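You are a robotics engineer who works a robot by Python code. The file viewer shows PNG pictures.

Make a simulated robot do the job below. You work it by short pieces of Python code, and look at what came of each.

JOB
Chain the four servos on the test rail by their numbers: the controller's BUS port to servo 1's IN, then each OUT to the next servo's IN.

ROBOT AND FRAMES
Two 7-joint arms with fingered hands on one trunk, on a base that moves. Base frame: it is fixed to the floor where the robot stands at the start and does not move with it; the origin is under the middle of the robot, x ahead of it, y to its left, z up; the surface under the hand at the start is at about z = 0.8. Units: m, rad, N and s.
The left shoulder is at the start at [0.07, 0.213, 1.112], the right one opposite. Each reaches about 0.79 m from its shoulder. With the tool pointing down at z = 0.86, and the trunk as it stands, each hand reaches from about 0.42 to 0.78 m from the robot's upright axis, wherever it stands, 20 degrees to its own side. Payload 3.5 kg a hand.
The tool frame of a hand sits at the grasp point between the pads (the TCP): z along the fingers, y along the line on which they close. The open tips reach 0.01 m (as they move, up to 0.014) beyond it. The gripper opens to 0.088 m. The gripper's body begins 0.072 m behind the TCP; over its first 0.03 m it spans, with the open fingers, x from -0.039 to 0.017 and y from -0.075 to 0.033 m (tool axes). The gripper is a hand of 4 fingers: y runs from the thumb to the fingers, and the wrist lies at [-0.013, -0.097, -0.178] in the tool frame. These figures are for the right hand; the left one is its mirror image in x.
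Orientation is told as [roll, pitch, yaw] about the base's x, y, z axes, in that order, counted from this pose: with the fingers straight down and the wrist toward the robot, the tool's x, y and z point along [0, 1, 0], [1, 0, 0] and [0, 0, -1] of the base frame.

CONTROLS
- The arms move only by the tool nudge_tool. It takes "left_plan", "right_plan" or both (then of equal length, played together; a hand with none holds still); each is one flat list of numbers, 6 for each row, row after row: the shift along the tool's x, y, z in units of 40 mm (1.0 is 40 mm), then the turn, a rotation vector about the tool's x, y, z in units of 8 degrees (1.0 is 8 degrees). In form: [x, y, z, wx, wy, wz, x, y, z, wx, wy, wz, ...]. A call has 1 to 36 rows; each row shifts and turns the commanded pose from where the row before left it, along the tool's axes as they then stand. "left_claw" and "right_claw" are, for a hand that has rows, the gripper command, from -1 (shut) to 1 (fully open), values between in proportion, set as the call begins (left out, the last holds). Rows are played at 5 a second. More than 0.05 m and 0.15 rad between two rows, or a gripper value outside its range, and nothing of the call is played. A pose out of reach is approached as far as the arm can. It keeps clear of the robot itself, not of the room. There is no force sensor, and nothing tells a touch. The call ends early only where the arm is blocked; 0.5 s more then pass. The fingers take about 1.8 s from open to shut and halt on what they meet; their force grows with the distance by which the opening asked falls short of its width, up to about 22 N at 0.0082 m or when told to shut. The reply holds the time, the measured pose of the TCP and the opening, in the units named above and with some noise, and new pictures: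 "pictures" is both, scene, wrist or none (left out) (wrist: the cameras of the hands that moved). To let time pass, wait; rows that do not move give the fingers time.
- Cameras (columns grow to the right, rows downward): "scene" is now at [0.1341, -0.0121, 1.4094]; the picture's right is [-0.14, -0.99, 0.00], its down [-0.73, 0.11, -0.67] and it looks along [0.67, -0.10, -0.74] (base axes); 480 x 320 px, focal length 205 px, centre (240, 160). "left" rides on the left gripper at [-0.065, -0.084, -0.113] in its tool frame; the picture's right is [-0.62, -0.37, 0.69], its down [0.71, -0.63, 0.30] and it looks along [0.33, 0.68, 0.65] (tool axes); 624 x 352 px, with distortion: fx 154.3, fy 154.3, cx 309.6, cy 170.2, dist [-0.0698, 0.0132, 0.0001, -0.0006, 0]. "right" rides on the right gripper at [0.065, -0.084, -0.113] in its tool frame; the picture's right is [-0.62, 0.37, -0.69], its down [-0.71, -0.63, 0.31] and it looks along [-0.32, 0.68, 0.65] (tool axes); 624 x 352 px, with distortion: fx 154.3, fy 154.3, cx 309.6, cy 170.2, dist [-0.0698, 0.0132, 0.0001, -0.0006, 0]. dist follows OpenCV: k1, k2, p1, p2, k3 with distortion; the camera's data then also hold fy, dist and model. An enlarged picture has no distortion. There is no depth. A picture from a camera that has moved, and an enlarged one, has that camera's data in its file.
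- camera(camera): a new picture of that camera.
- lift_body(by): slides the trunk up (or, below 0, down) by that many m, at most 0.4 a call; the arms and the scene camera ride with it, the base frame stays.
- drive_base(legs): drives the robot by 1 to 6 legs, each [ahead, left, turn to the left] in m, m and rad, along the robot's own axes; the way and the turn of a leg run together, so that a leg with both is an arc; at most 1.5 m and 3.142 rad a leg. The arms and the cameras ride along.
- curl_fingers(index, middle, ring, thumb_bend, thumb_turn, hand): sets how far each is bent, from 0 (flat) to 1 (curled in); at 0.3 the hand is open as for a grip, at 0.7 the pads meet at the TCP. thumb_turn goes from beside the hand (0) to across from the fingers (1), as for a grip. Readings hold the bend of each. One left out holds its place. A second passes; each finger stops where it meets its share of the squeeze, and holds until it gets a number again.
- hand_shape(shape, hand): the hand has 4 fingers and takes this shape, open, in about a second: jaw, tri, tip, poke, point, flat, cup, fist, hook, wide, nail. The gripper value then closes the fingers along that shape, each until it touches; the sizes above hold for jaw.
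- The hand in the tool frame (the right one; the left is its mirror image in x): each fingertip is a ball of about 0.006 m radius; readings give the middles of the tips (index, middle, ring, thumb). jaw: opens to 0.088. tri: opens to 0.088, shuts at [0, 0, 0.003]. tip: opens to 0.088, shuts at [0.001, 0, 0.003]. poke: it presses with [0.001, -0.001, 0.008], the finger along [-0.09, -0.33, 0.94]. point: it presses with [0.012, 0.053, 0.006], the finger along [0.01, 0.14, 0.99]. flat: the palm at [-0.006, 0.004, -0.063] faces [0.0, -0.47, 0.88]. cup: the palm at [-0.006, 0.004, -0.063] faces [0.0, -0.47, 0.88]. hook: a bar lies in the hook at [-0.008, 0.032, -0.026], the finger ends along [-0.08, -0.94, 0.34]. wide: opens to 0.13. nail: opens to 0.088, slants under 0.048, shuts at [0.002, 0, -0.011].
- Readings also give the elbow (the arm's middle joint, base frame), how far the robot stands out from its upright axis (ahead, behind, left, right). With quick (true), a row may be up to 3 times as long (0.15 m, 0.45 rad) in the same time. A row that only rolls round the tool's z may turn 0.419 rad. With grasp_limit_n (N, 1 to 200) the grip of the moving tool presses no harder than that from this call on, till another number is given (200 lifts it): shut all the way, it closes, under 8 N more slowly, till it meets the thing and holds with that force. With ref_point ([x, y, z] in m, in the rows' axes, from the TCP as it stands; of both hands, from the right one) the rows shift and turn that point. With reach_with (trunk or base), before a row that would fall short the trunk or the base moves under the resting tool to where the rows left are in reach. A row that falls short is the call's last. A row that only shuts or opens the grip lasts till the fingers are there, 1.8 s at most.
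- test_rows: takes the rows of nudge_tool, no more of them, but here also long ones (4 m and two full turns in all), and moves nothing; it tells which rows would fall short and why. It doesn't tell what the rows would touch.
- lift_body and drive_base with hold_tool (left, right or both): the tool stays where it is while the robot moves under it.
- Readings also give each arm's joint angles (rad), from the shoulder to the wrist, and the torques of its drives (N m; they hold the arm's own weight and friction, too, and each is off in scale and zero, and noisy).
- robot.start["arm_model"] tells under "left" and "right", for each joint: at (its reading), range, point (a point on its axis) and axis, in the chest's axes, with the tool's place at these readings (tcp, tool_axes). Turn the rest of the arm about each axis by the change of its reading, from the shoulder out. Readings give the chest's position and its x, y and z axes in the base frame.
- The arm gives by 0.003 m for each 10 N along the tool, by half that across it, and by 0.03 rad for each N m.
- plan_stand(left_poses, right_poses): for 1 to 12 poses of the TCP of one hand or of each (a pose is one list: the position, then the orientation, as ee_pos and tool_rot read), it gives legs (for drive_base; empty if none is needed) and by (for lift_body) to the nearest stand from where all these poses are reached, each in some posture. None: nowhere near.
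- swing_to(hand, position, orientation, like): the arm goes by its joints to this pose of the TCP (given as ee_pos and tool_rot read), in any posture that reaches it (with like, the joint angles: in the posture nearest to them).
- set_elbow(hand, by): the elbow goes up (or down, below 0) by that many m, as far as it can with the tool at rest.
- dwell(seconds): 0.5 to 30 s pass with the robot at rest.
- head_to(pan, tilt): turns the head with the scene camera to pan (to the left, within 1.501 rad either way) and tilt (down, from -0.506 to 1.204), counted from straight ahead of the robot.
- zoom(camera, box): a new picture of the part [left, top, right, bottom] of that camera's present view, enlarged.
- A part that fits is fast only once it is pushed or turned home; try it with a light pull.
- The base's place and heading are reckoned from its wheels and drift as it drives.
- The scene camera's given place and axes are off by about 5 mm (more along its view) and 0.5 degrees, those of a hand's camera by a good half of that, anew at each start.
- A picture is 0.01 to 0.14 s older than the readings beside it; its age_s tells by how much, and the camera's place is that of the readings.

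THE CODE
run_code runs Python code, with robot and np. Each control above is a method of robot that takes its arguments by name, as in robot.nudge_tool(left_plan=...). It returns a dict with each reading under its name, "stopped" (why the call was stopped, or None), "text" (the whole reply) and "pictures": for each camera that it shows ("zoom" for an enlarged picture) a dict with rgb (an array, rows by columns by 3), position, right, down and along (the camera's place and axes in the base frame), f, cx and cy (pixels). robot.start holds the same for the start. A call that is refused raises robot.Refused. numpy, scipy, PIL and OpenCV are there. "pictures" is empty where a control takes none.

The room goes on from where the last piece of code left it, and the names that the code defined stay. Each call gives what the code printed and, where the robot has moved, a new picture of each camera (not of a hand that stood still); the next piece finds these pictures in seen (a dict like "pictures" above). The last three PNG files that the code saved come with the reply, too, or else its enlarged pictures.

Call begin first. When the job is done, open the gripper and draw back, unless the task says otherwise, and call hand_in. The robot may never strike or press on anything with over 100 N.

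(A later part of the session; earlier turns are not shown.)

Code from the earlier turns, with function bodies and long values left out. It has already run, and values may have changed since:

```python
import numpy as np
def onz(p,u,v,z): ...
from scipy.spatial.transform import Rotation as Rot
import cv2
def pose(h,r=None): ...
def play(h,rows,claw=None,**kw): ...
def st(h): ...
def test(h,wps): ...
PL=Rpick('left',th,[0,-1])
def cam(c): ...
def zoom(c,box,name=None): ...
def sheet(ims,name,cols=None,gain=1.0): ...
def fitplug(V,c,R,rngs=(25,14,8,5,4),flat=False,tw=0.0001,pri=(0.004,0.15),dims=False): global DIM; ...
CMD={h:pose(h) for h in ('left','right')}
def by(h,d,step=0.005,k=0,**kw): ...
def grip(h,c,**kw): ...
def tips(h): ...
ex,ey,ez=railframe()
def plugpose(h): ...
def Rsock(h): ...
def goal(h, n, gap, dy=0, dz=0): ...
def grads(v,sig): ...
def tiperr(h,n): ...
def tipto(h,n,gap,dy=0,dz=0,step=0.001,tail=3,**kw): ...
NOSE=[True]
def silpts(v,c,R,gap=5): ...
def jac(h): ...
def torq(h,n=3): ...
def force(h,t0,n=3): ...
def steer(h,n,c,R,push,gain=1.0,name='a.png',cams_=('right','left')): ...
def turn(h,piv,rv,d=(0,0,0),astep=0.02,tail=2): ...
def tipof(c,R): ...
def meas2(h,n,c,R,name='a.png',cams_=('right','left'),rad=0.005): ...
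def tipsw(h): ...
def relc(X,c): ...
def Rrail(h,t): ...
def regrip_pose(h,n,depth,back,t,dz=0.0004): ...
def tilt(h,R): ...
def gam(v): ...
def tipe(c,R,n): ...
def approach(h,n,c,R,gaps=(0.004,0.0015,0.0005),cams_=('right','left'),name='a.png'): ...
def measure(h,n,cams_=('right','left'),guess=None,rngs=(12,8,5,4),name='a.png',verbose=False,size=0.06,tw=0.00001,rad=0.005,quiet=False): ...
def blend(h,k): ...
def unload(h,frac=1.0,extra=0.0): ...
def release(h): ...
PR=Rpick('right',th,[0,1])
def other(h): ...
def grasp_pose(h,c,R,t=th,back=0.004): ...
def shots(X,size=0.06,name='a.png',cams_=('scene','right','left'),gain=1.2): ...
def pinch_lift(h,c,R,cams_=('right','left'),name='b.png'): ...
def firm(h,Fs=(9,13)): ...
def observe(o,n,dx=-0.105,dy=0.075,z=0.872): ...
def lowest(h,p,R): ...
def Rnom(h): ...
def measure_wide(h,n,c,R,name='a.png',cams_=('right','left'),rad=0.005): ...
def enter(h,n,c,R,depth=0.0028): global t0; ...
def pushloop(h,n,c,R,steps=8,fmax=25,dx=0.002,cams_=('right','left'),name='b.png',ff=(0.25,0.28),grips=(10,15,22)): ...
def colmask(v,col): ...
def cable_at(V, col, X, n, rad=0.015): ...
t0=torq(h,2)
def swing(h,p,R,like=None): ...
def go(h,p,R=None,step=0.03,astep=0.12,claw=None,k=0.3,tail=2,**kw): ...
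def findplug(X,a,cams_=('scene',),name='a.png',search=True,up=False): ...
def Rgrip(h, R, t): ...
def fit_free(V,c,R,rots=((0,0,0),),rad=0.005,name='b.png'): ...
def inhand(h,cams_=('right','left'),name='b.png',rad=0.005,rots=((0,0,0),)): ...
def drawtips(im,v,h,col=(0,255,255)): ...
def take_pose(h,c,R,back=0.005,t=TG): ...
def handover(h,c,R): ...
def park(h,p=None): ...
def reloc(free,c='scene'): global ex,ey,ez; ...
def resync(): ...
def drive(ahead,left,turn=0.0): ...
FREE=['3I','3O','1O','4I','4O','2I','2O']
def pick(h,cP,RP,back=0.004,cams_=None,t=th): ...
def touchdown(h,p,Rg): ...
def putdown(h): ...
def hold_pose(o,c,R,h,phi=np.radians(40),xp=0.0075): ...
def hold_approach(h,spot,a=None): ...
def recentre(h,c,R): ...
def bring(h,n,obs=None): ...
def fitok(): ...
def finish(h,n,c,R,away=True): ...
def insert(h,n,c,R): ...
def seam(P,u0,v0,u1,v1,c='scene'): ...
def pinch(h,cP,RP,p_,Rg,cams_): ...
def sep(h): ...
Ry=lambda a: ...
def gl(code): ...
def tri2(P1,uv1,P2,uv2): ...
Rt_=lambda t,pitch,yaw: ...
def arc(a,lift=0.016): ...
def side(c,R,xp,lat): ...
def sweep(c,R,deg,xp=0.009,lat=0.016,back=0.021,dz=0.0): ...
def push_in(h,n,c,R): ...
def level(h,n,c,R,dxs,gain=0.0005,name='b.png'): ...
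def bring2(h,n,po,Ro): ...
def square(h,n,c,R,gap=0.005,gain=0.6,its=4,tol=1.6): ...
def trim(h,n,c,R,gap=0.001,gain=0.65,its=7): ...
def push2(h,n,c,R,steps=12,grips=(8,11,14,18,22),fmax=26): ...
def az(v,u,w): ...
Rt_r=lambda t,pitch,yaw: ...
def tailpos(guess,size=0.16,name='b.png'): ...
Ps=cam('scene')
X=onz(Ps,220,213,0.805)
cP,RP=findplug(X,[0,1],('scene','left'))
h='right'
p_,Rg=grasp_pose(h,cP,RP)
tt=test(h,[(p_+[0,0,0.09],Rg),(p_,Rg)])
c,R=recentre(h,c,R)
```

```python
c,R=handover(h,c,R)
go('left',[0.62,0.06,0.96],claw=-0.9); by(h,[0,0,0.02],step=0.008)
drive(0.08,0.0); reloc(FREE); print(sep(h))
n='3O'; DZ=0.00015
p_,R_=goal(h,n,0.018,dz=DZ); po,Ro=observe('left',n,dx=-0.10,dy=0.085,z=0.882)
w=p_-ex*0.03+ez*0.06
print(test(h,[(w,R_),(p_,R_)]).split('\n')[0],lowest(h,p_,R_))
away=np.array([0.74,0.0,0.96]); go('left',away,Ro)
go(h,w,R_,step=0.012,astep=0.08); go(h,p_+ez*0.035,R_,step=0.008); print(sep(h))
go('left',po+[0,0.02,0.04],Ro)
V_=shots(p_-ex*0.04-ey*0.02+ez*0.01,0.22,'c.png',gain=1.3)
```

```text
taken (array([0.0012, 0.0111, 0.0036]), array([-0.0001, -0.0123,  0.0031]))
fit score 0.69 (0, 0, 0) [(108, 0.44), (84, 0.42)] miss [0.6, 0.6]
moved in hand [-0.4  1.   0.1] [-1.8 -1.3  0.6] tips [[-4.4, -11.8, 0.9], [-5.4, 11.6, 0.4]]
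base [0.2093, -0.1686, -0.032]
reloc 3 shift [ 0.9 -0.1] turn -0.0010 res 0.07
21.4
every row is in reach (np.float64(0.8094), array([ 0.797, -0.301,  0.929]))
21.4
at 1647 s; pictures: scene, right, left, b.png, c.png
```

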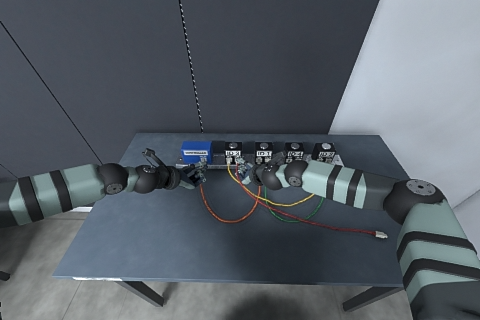

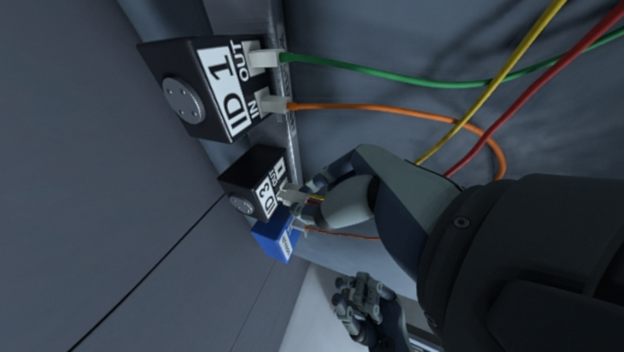

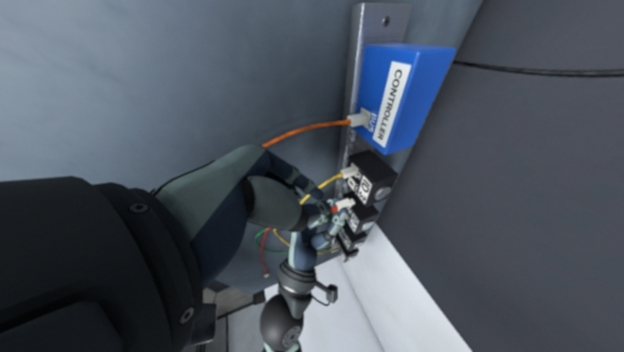

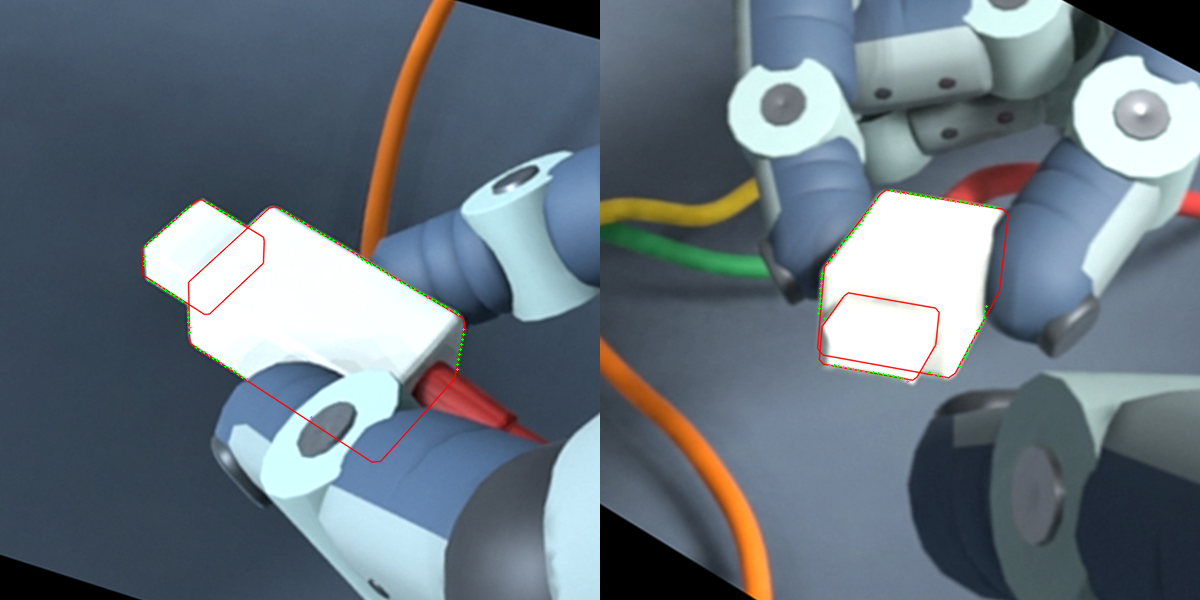

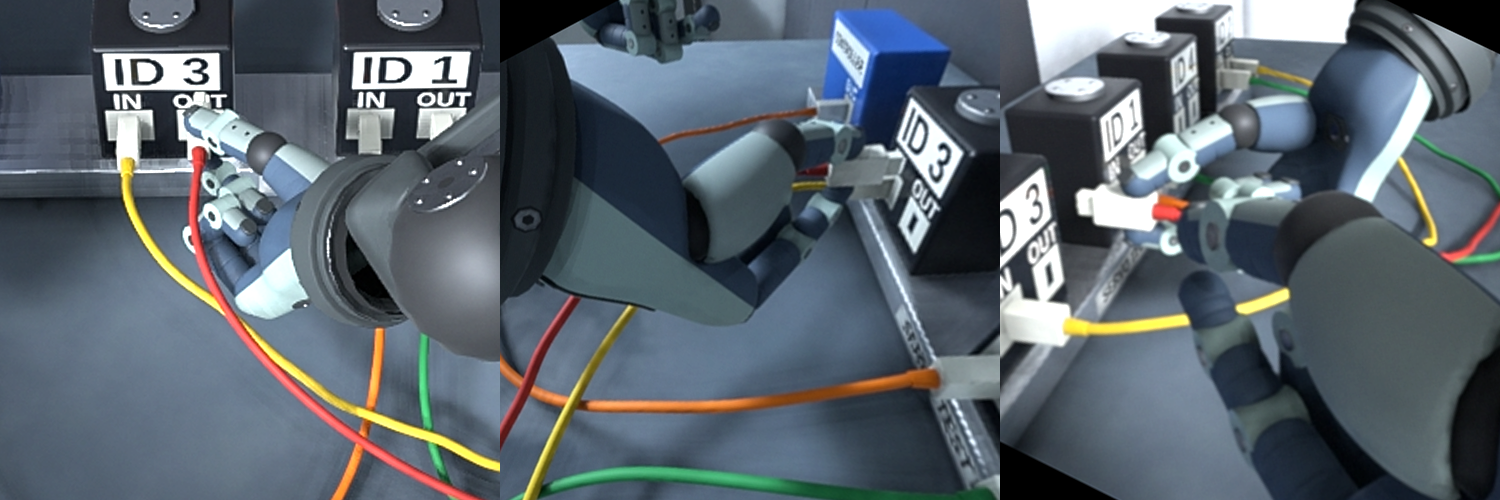

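```python
p_,R_=goal(h,n,0.013,dz=DZ)
go(h,p_+ez*0.03,R_,step=0.005); go(h,p_,R_,step=0.004); print(sep(h)); st(h)
go('left',po,Ro,step=0.012)
NOSE[0]=True; c,R=measure_wide(h,n,*plugpose(h)); print(fitok())
pm,Rm=pose(h); print([((R.T@(pm+Rm@t-c))*1000).round(1) for t in tips(h)])
V_=shots(p_-ex*0.04-ey*0.02,0.22,'c.png',gain=1.3)
```

```text
21.4
right [0.8531, -0.1829, 0.8462] [-1.285, 1.56, 2.478] open 0.005 q [1.415, 0.452, 1.328, 1.489, 0.328, 0.37, 1.721] elb [0.5439, -0.4941, 1.0633]
tip gap 14.11 dy -0.38 dz 2.79 mm | roll 1.6 pitch -1.5 yaw 0.2 deg
True
[array([ -5.1, -11.3,  -1.7]), array([-5.3, 10.1, -1.4])]
at 1651 s; pictures: scene, right, left, a.png, c.png
```

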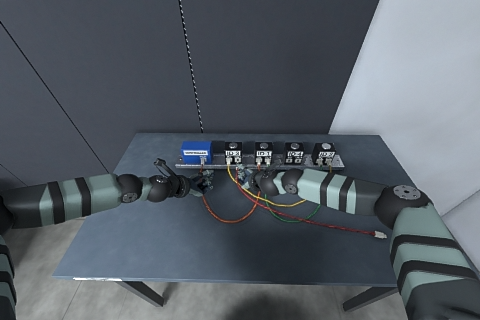

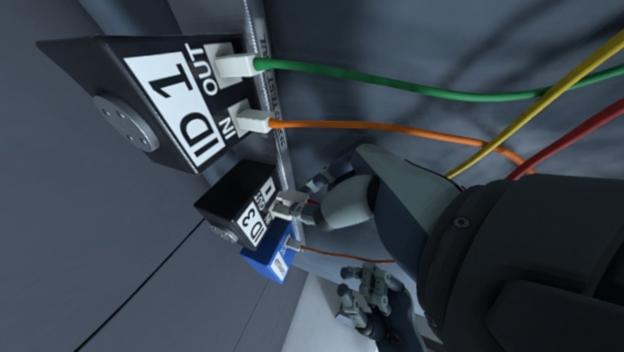

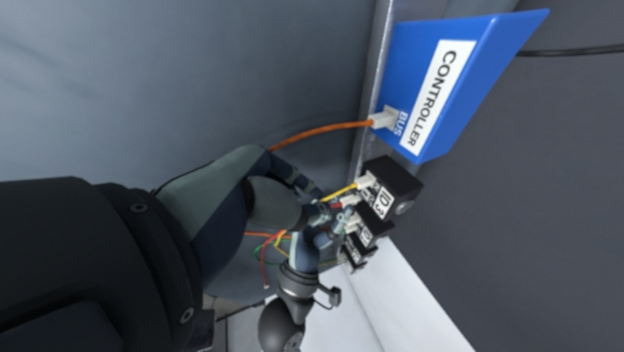

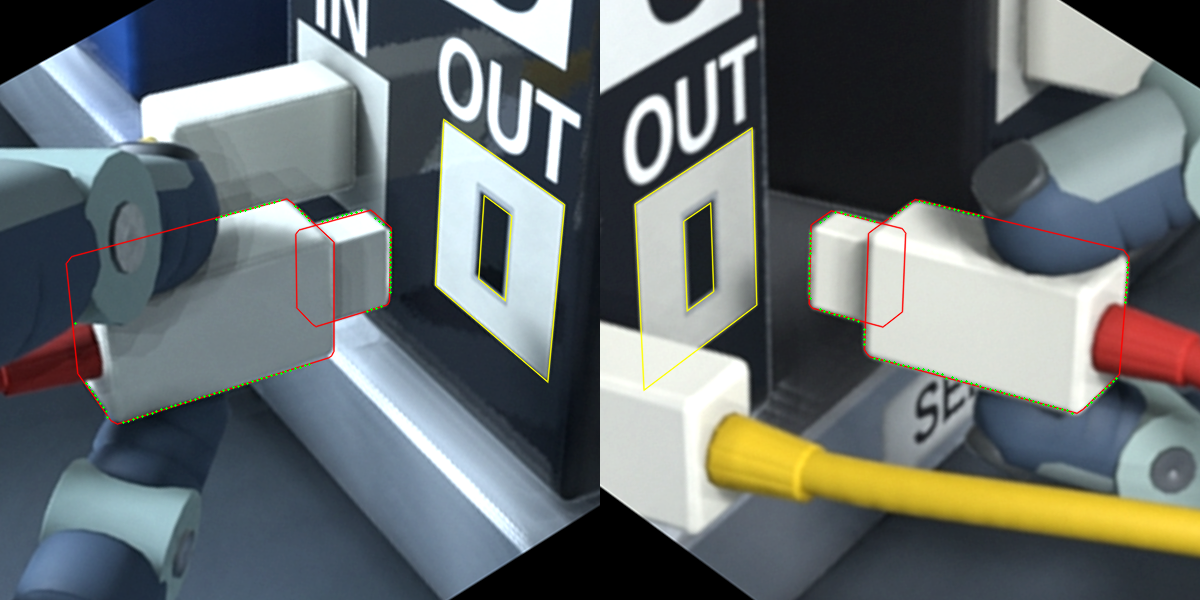

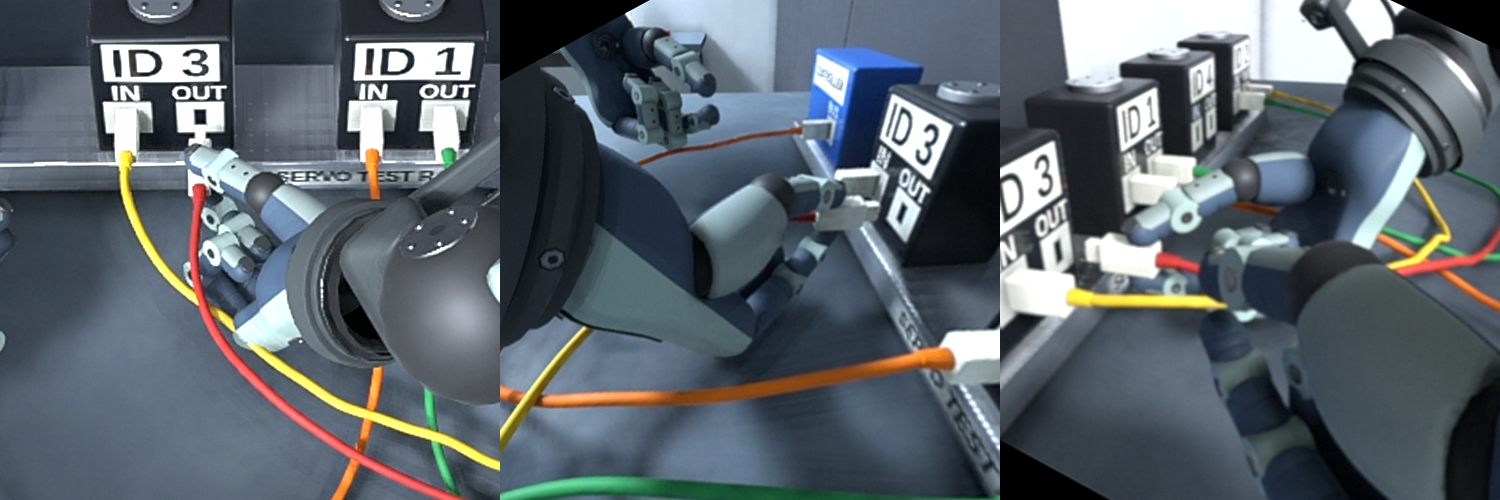

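```python
c,R=square(h,n,c,R,gap=0.005,gain=0.7)
c,R,ok=trim(h,n,c,R); print(ok,tilt(h,R))
if ok and tilt(h,R)<3: c,R=enter(h,n,c,R)
```

```text
tip gap 5.83 dy -0.28 dz 0.46 mm | roll 0.4 pitch -0.5 yaw -0.4 deg
   tips (array([0.0003, 0.0091, 0.0039]), array([ 0.0003, -0.0123,  0.0027]))
tip gap 2.29 dy 0.17 dz 0.73 mm | roll -1.5 pitch -0.7 yaw -0.4 deg
tip gap 2.23 dy -0.18 dz -0.19 mm | roll -1.3 pitch -0.7 yaw -0.4 deg
tip gap 1.13 dy -0.80 dz -0.06 mm | roll -0.8 pitch -0.8 yaw -0.5 deg
tip gap 0.99 dy -0.00 dz 0.07 mm | roll -0.9 pitch -0.7 yaw -0.6 deg
True 1.2732269357906911
F [2.5 0.3 0.4] tip gap -0.54 dy 0.15 dz 0.19 mm | roll -1.0 pitch 0.9 yaw -0.2 deg
at 1657 s; pictures: scene, right, left, b.png, a.png
```

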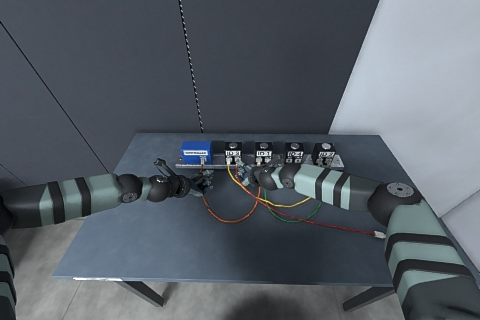

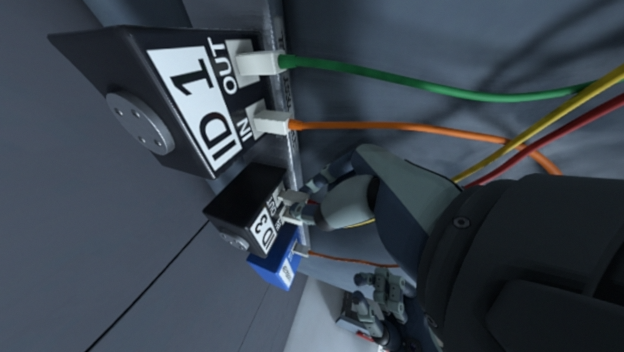

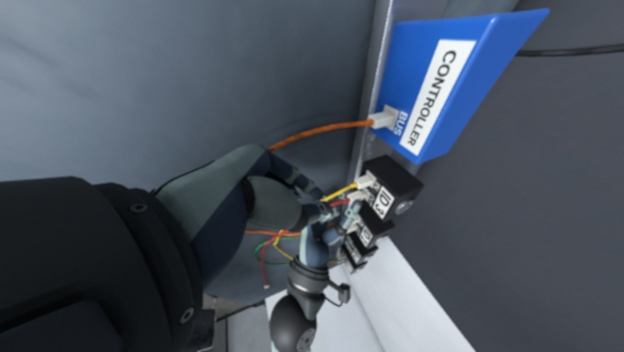

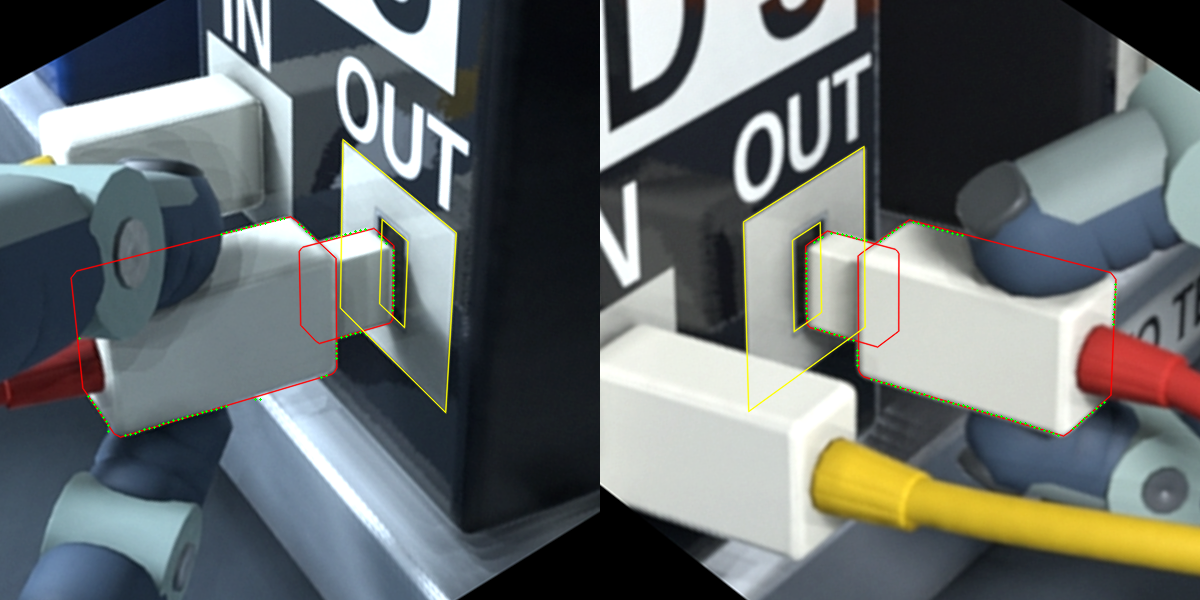

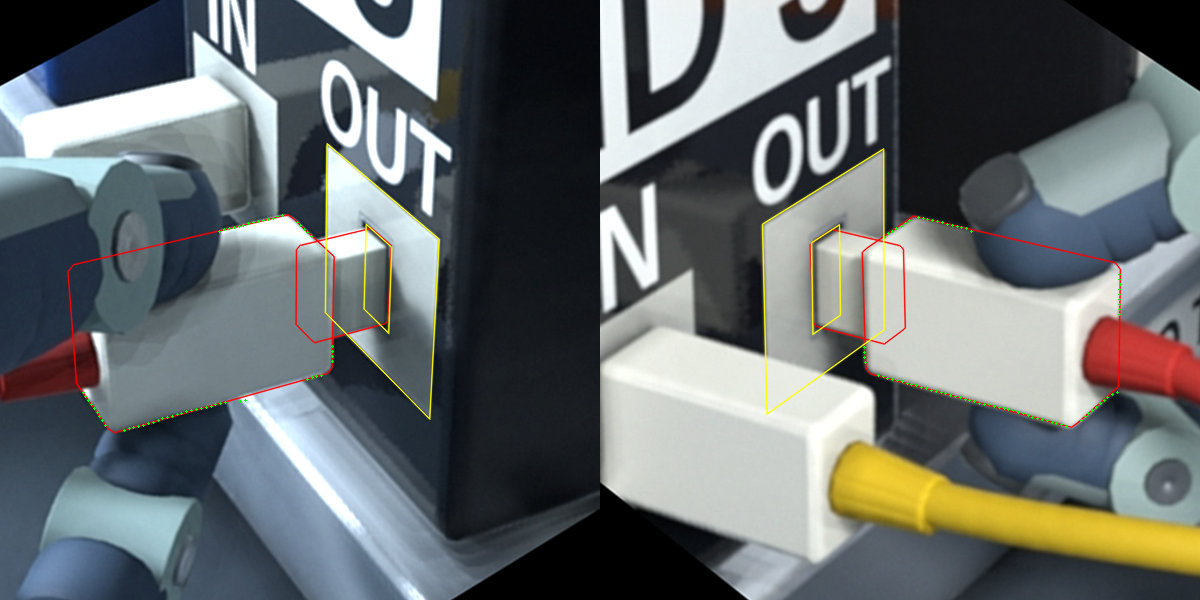

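```python
c,R,ok=push2(h,n,c,R,steps=14); print(ok)
```

```text
F [ 3.9  0.5 -0.3] 22.6 tip gap -1.21 dy 0.16 dz 0.39 mm | roll -1.3 pitch 0.1 yaw 1.0 deg
F [ 6.7  1.3 -0.7] 20.4 tip gap -1.60 dy 0.10 dz 0.49 mm | roll -3.3 pitch -1.0 yaw 1.0 deg
F [7.1 0.6 0.8] 21.2 tip gap -1.79 dy 0.12 dz 0.62 mm | roll -3.6 pitch -1.7 yaw -0.6 deg
F [10.9  2.1  0.3] 20.7 tip gap -2.38 dy 0.22 dz 0.48 mm | roll -4.4 pitch -2.9 yaw -1.0 deg
F [13.   2.6  1.4] 18.9 tip gap -2.59 dy -0.04 dz 0.51 mm | roll -2.8 pitch -3.9 yaw -2.0 deg
F [13.8  2.1  2.1] 18.9 tip gap -2.74 dy -0.05 dz 0.48 mm | roll -2.7 pitch -3.3 yaw -0.9 deg
F [15.7  2.3  2.6] 21.0 tip gap -2.75 dy 0.00 dz 0.59 mm | roll -3.7 pitch -2.7 yaw 0.0 deg
F [15.8  1.9  3. ] 21.0 tip gap -2.90 dy -0.01 dz 0.63 mm | roll -3.6 pitch -2.4 yaw 0.4 deg
F [16.8  1.9  4.3] 19.9 tip gap -3.13 dy 0.03 dz 0.55 mm | roll -3.4 pitch -0.6 yaw 1.6 deg
F [19.1  2.7  4.1] 20.9 tip gap -3.37 dy -0.02 dz 0.59 mm | roll -2.7 pitch -1.1 yaw 0.4 deg
F [22.4  4.2  2.6] 19.7 tip gap -3.54 dy -0.08 dz 0.64 mm | roll -2.7 pitch -2.1 yaw 0.2 deg
F [22.8  3.6  4.4] 20.1 tip gap -3.71 dy -0.03 dz 0.69 mm | roll -3.1 pitch -1.8 yaw 0.5 deg
F [22.4  3.5  5.6] 20.9 tip gap -5.25 dy 0.06 dz 0.72 mm | roll -4.8 pitch -2.5 yaw 0.2 deg
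F [19.9  3.   6.7] 20.9 tip gap -7.57 dy 0.07 dz 0.96 mm | roll -5.6 pitch -0.7 yaw 1.3 deg
True
at 1672 s; pictures: scene, right, left, b.png
```

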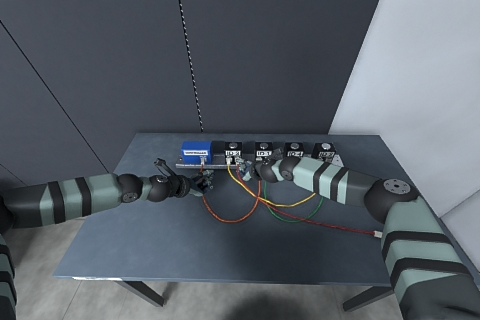

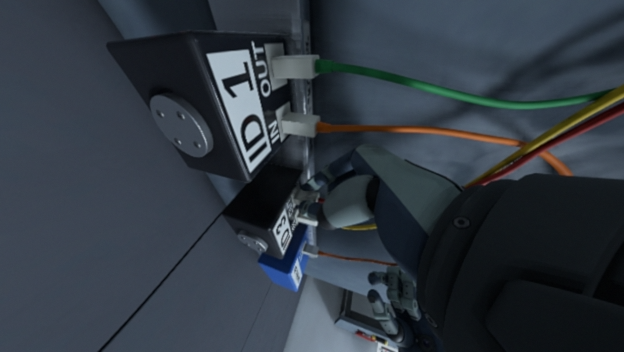

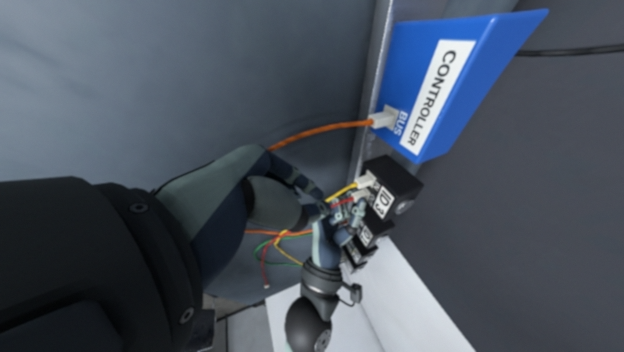

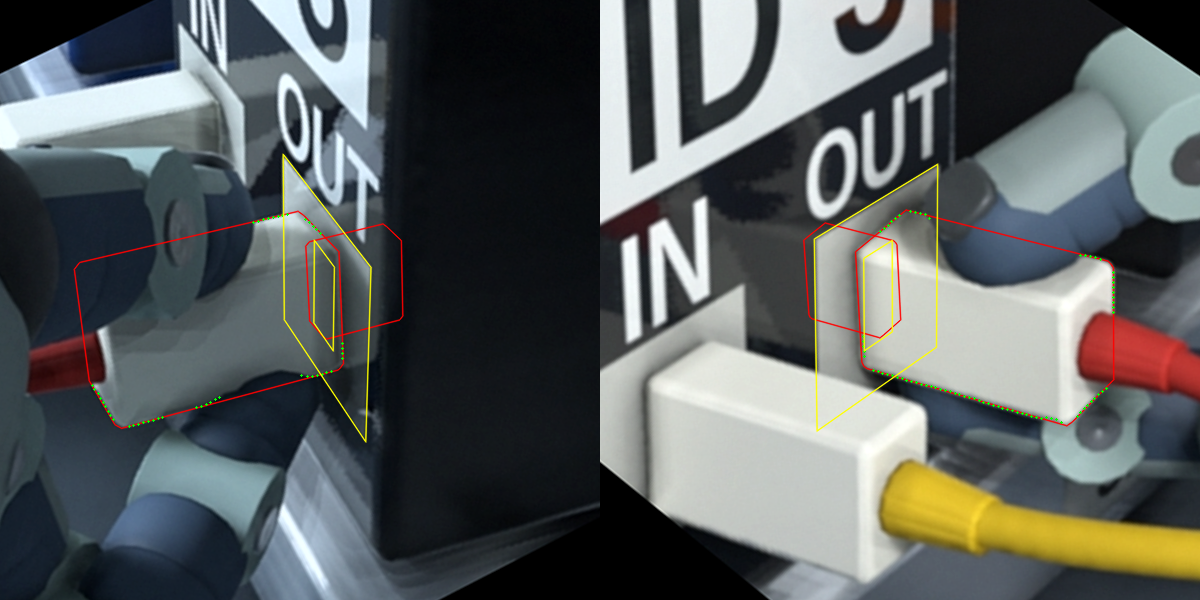

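```python
def release(h,lat=0.018,back=0.012):
    sg=1 if h=='right' else -1
    unload(h); grip(h,-0.55); play(h,[0.]*6)
    by(h,-sg*ey*lat-ex*back+ez*0.001,step=0.005)
c,R,ok=finish(h,n,c,R,away=False); print(ok)
V_=shots(CMD[h][0]-ex*0.04-ey*0.02,0.2,'c.png',gain=1.3)
```

```text
press F [23.7  3.4  5.8] tip gap -7.91 dy 0.19 dz 1.01 mm | roll -6.4 pitch -0.8 yaw 1.2 deg
unloaded F [4.4 1.1 1.6] tip gap -7.46 dy -0.30 dz 0.77 mm | roll -5.5 pitch -0.1 yaw -1.3 deg
pull F [-4.8 -2.4  6.2] tip gap -7.45 dy -0.05 dz 0.69 mm | roll -5.2 pitch 0.8 yaw 0.0 deg
press again F [14.4  2.2  1.5] tip gap -7.71 dy -0.01 dz 0.92 mm | roll -8.1 pitch -1.1 yaw 0.3 deg
tip gap -7.62 dy 0.02 dz 0.70 mm | roll -8.1 pitch 0.5 yaw -0.1 deg
True
at 1687 s; pictures: scene, right, left, b.png, a.png, c.png
```

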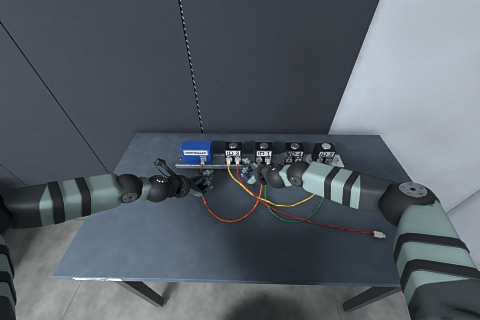

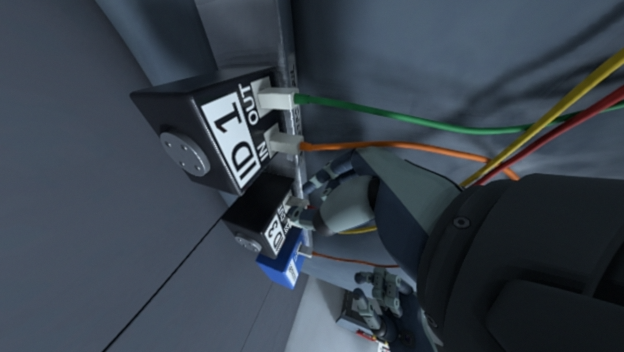

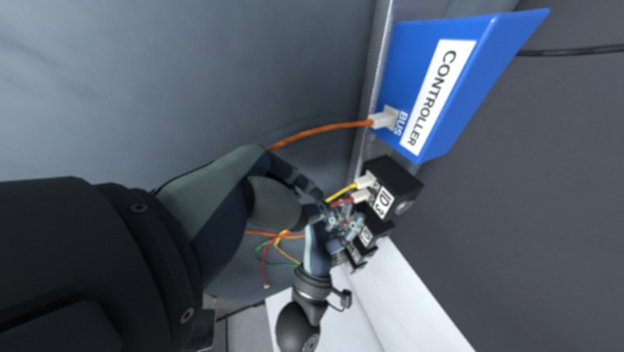

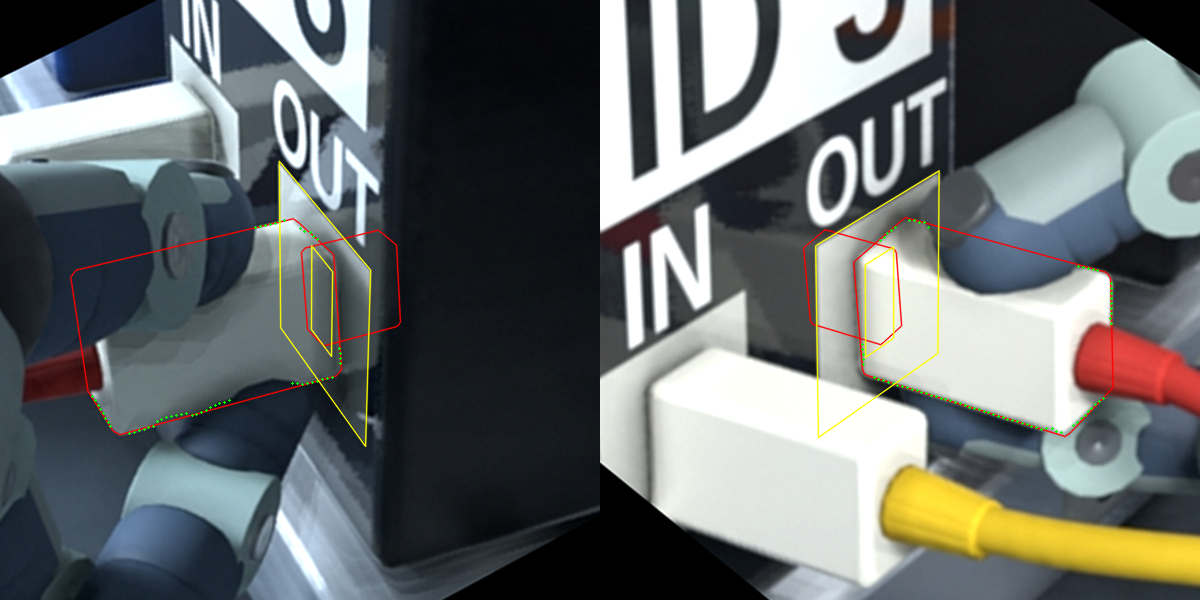

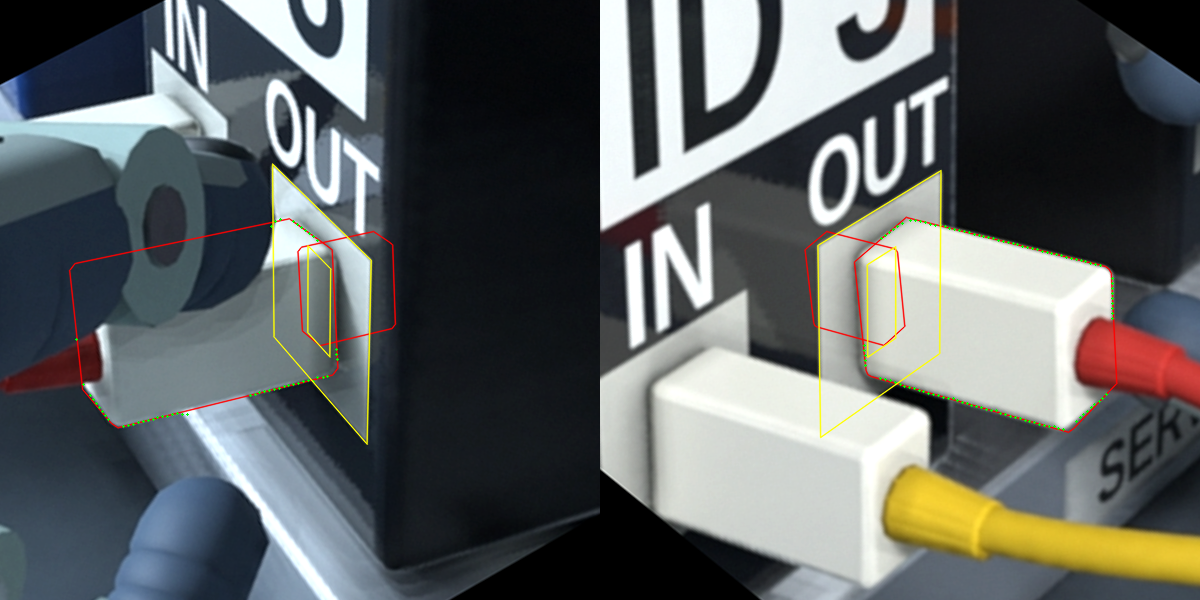

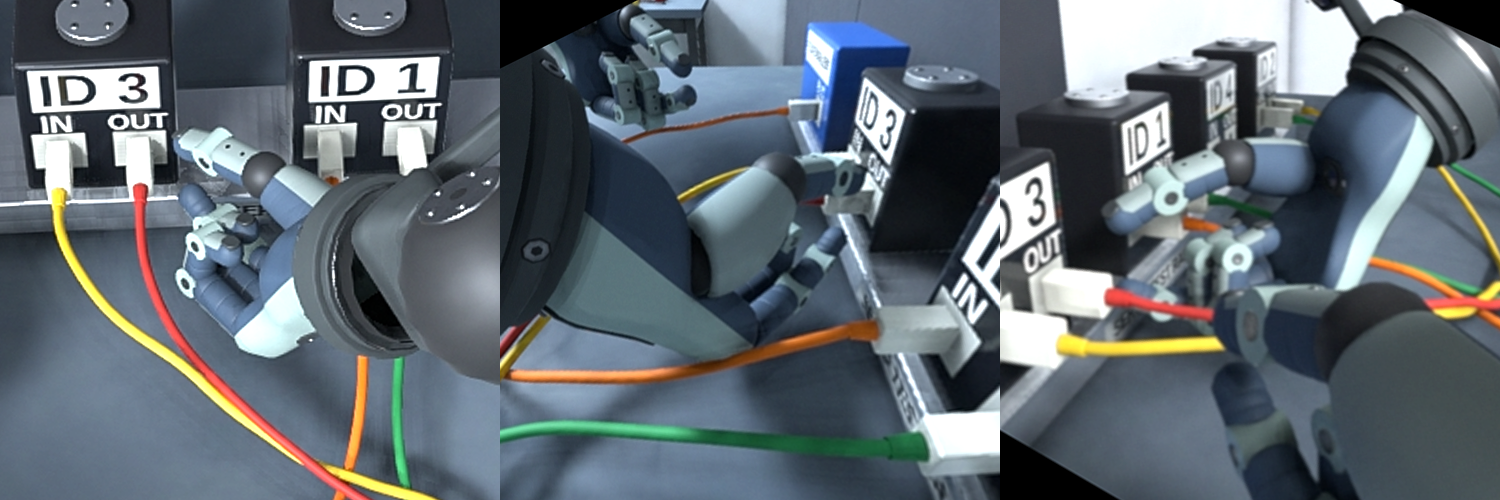

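```python
def straighten(h,n,c,R,its=4):
    global t0
    sg=1 if h=='right' else -1; NOSE[0]=False
    p_,Rt=take_pose(h,c,R,back=0.004)
    go(h,p_-sg*ey*0.016-ex*0.008,Rt,step=0.004,astep=0.04,k=0); go(h,p_,Rt,step=0.004,k=0,tail=3)
    pm,Rm=pose(h); tt=[R.T@(pm+Rm@t-c) for t in tips(h)]; print('tips',(np.array(tt)*1000).round(1).tolist())
    mid=np.mean(tt,0)-[-0.004,0,0]
    if np.abs(mid).max()>0.0008: by(h,-R@mid*0.8,step=0.002,tail=3)
    t0=torq(h,2); grip(h,-0.62,grasp_limit_n=6); grip(h,-1,grasp_limit_n=6); play(h,[0.]*18); grip(h,-1,grasp_limit_n=10); play(h,[0.]*6)
    print('gripped',sep(h),'F',force(h,t0,2),end=' '); c,R=measure(h,n,guess=(c,R),rngs=(12,8,5,4),rad=0.002,name='b.png',quiet=True)
    for i in range(its):
        roll=Rot.from_matrix(R@Rsock(h).T).as_rotvec()@ex
        if abs(np.degrees(roll))<1.5 or not fitok(): break
        turn(h,c,-ex*np.clip(roll*0.8,-0.07,0.07),d=ex*0.0007); print('F',force(h,t0,2),end=' ')
        c,R=measure(h,n,guess=(c,Rot.from_rotvec(-ex*roll*0.4).as_matrix()@R),rngs=(12,8,5,4),rad=0.002,name='b.png',quiet=True)
    return c,R
c,R=straighten(h,n,c,R,its=3); print(lowest(h,*CMD[h]))
```

```text
tips [[-3.5, -13.4, 0.5], [-4.0, 18.8, 1.4]]
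gripped 22.5 F [ 0.6 -0.8  0.1] tip gap -7.74 dy -0.06 dz 0.61 mm | roll -3.3 pitch 0.0 yaw -0.3 deg
F [ 0.5  0.2 -0.3] tip gap -7.58 dy 0.10 dz 0.72 mm | roll -7.4 pitch -0.3 yaw -0.5 deg
F [ 2.7 -0.1  0.4] tip gap -7.62 dy -0.01 dz 0.56 mm | roll -6.5 pitch -0.1 yaw -0.2 deg
F [4.  0.5 0.8] tip gap -7.62 dy 0.14 dz 0.60 mm | roll -4.7 pitch -0.3 yaw -0.1 deg
(np.float64(0.8059), array([ 0.825, -0.304,  0.923]))
at 1700 s; pictures: scene, right, left, b.png
```

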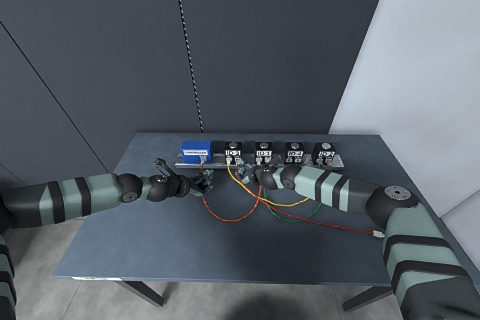

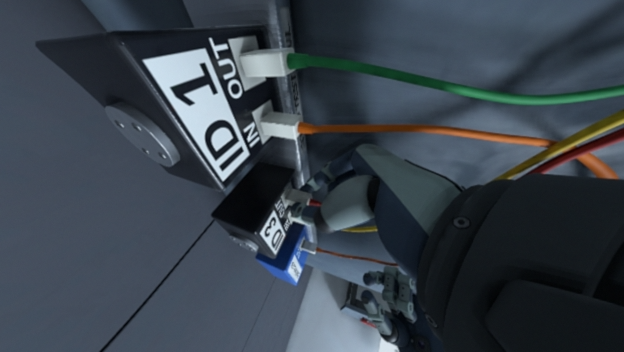

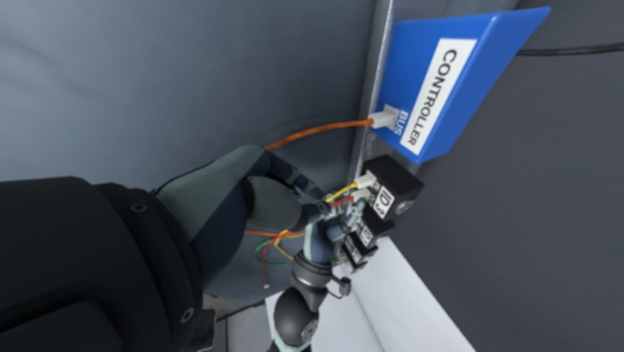

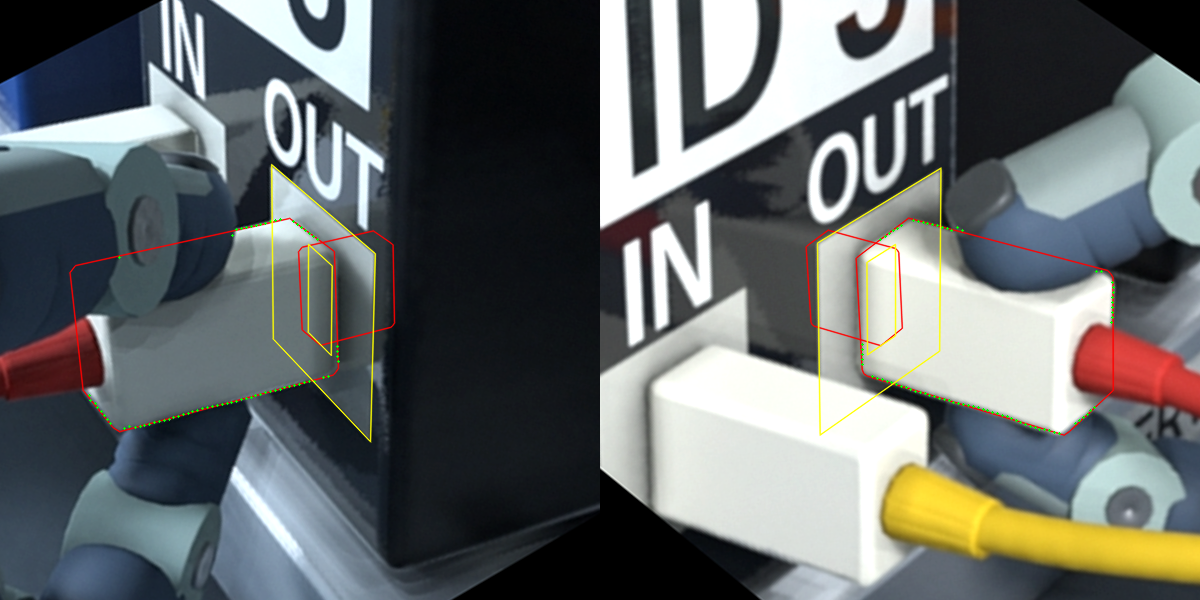

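```python
turn(h,c,-ex*0.05); release(h)
c,R=measure(h,n,guess=(c,Rsock(h)),rngs=(12,8,5,4),rad=0.002,name='a.png',quiet=True)
FREE.remove('3O')
by(h,-ey*0.003+ez*0.03,step=0.006); by(h,-ey*0.004-ex*0.005+ez*0.06,step=0.012,k=0.5)
by('left',[-0.02,0.02,0.07],step=0.015)
park('right'); park('left')
Ps=cam('scene'); z1=zoom('scene',[170,120,410,280]); sheet([cv2.resize(z1['rgb'],None,fx=2.5,fy=2.5)],'b.png')
```

```text
tip gap -7.94 dy -0.07 dz 0.73 mm | roll 3.0 pitch -0.3 yaw -0.8 deg
at 1722 s; pictures: scene, right, left, a.png, b.png
```

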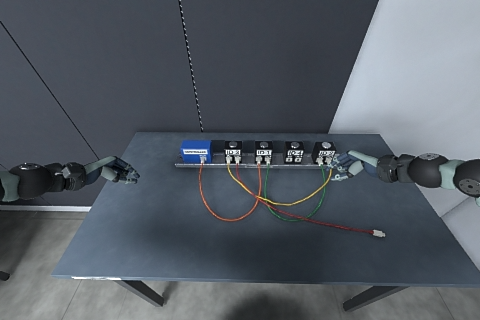

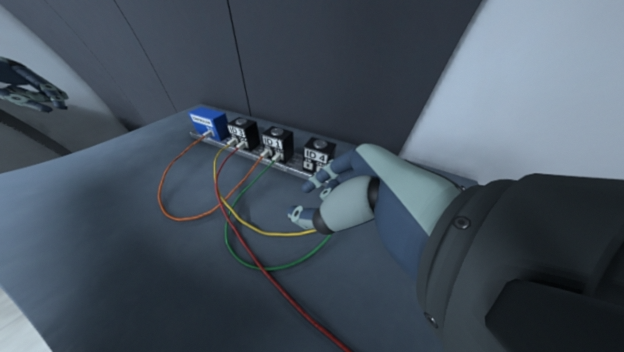

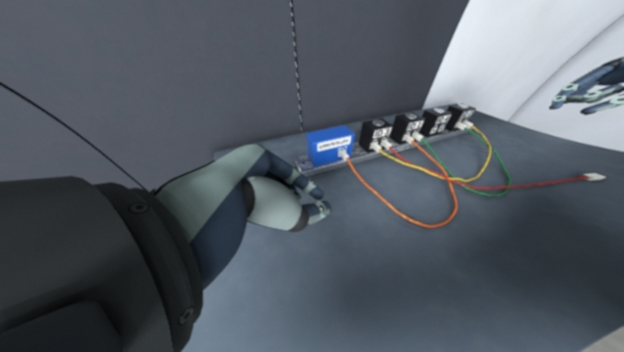

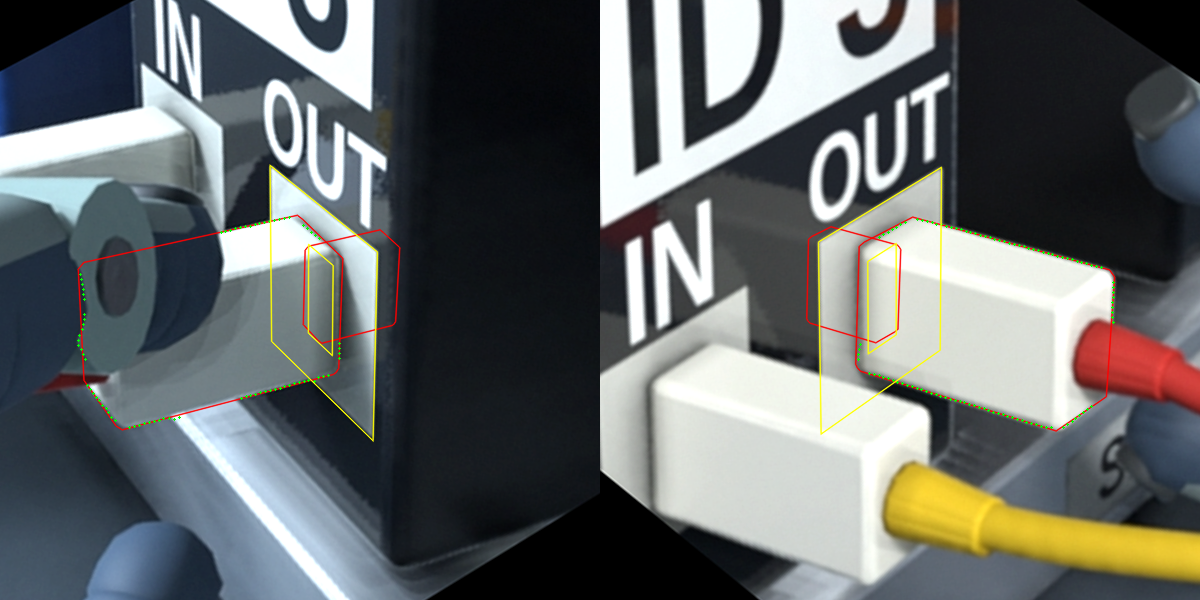

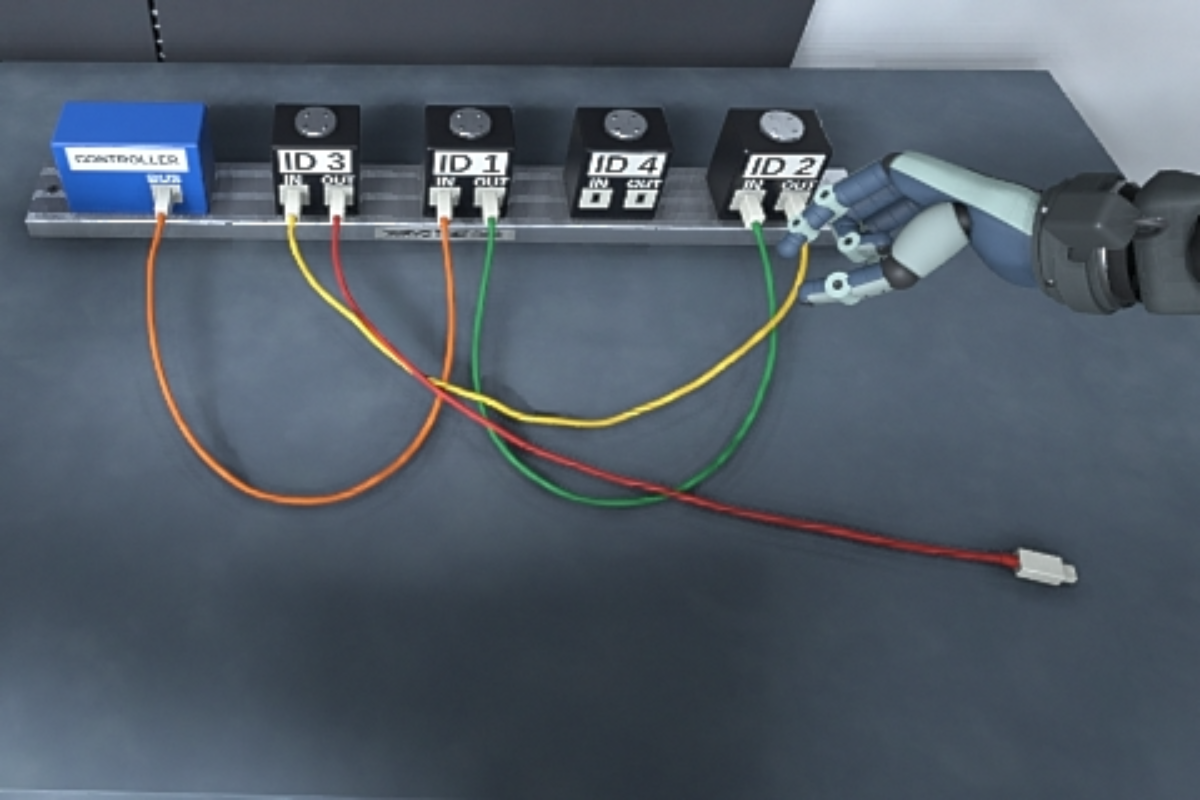

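```python
X=onz(Ps,379,233.5,0.805); print(X)
drive(-0.03,-0.29); reloc(FREE)
go('right',[X[0]+0.0,X[1]-0.15,0.95],PR); go('right',[X[0]+0.0,X[1]-0.145,0.875],PR)
cP,RP=findplug(X,[-0.2,-1],('scene','right'))
h='left'; p_,Rg=grasp_pose(h,cP,RP)
tt=test(h,[(p_+[0,0,0.09],Rg),(p_,Rg)]); print(tt)
```

```text
[ 0.60670166 -0.60079771  0.805     ]
base [0.1736, -0.4486, -0.028]
reloc 2 shift [-0.3 -6.2] turn 0.0000 res 0.13
plug [ 0.6068 -0.6025  0.805 ] dir -106.9 score 0.98 [(136, 0.48), (118, 0.03)] [[1.9, -0.0, -3.1], [-0.1, 0.0, 0.5]]
every row is in reach
left fingertips at the last pose, as now bent (base frame): [[0.615, -0.602, 0.81], [0.615, -0.564, 0.833], [0.616, -0.55, 0.829], [0.599, -0.596, 0.81]]
at 1731 s; pictures: scene, right, left, a.png
```

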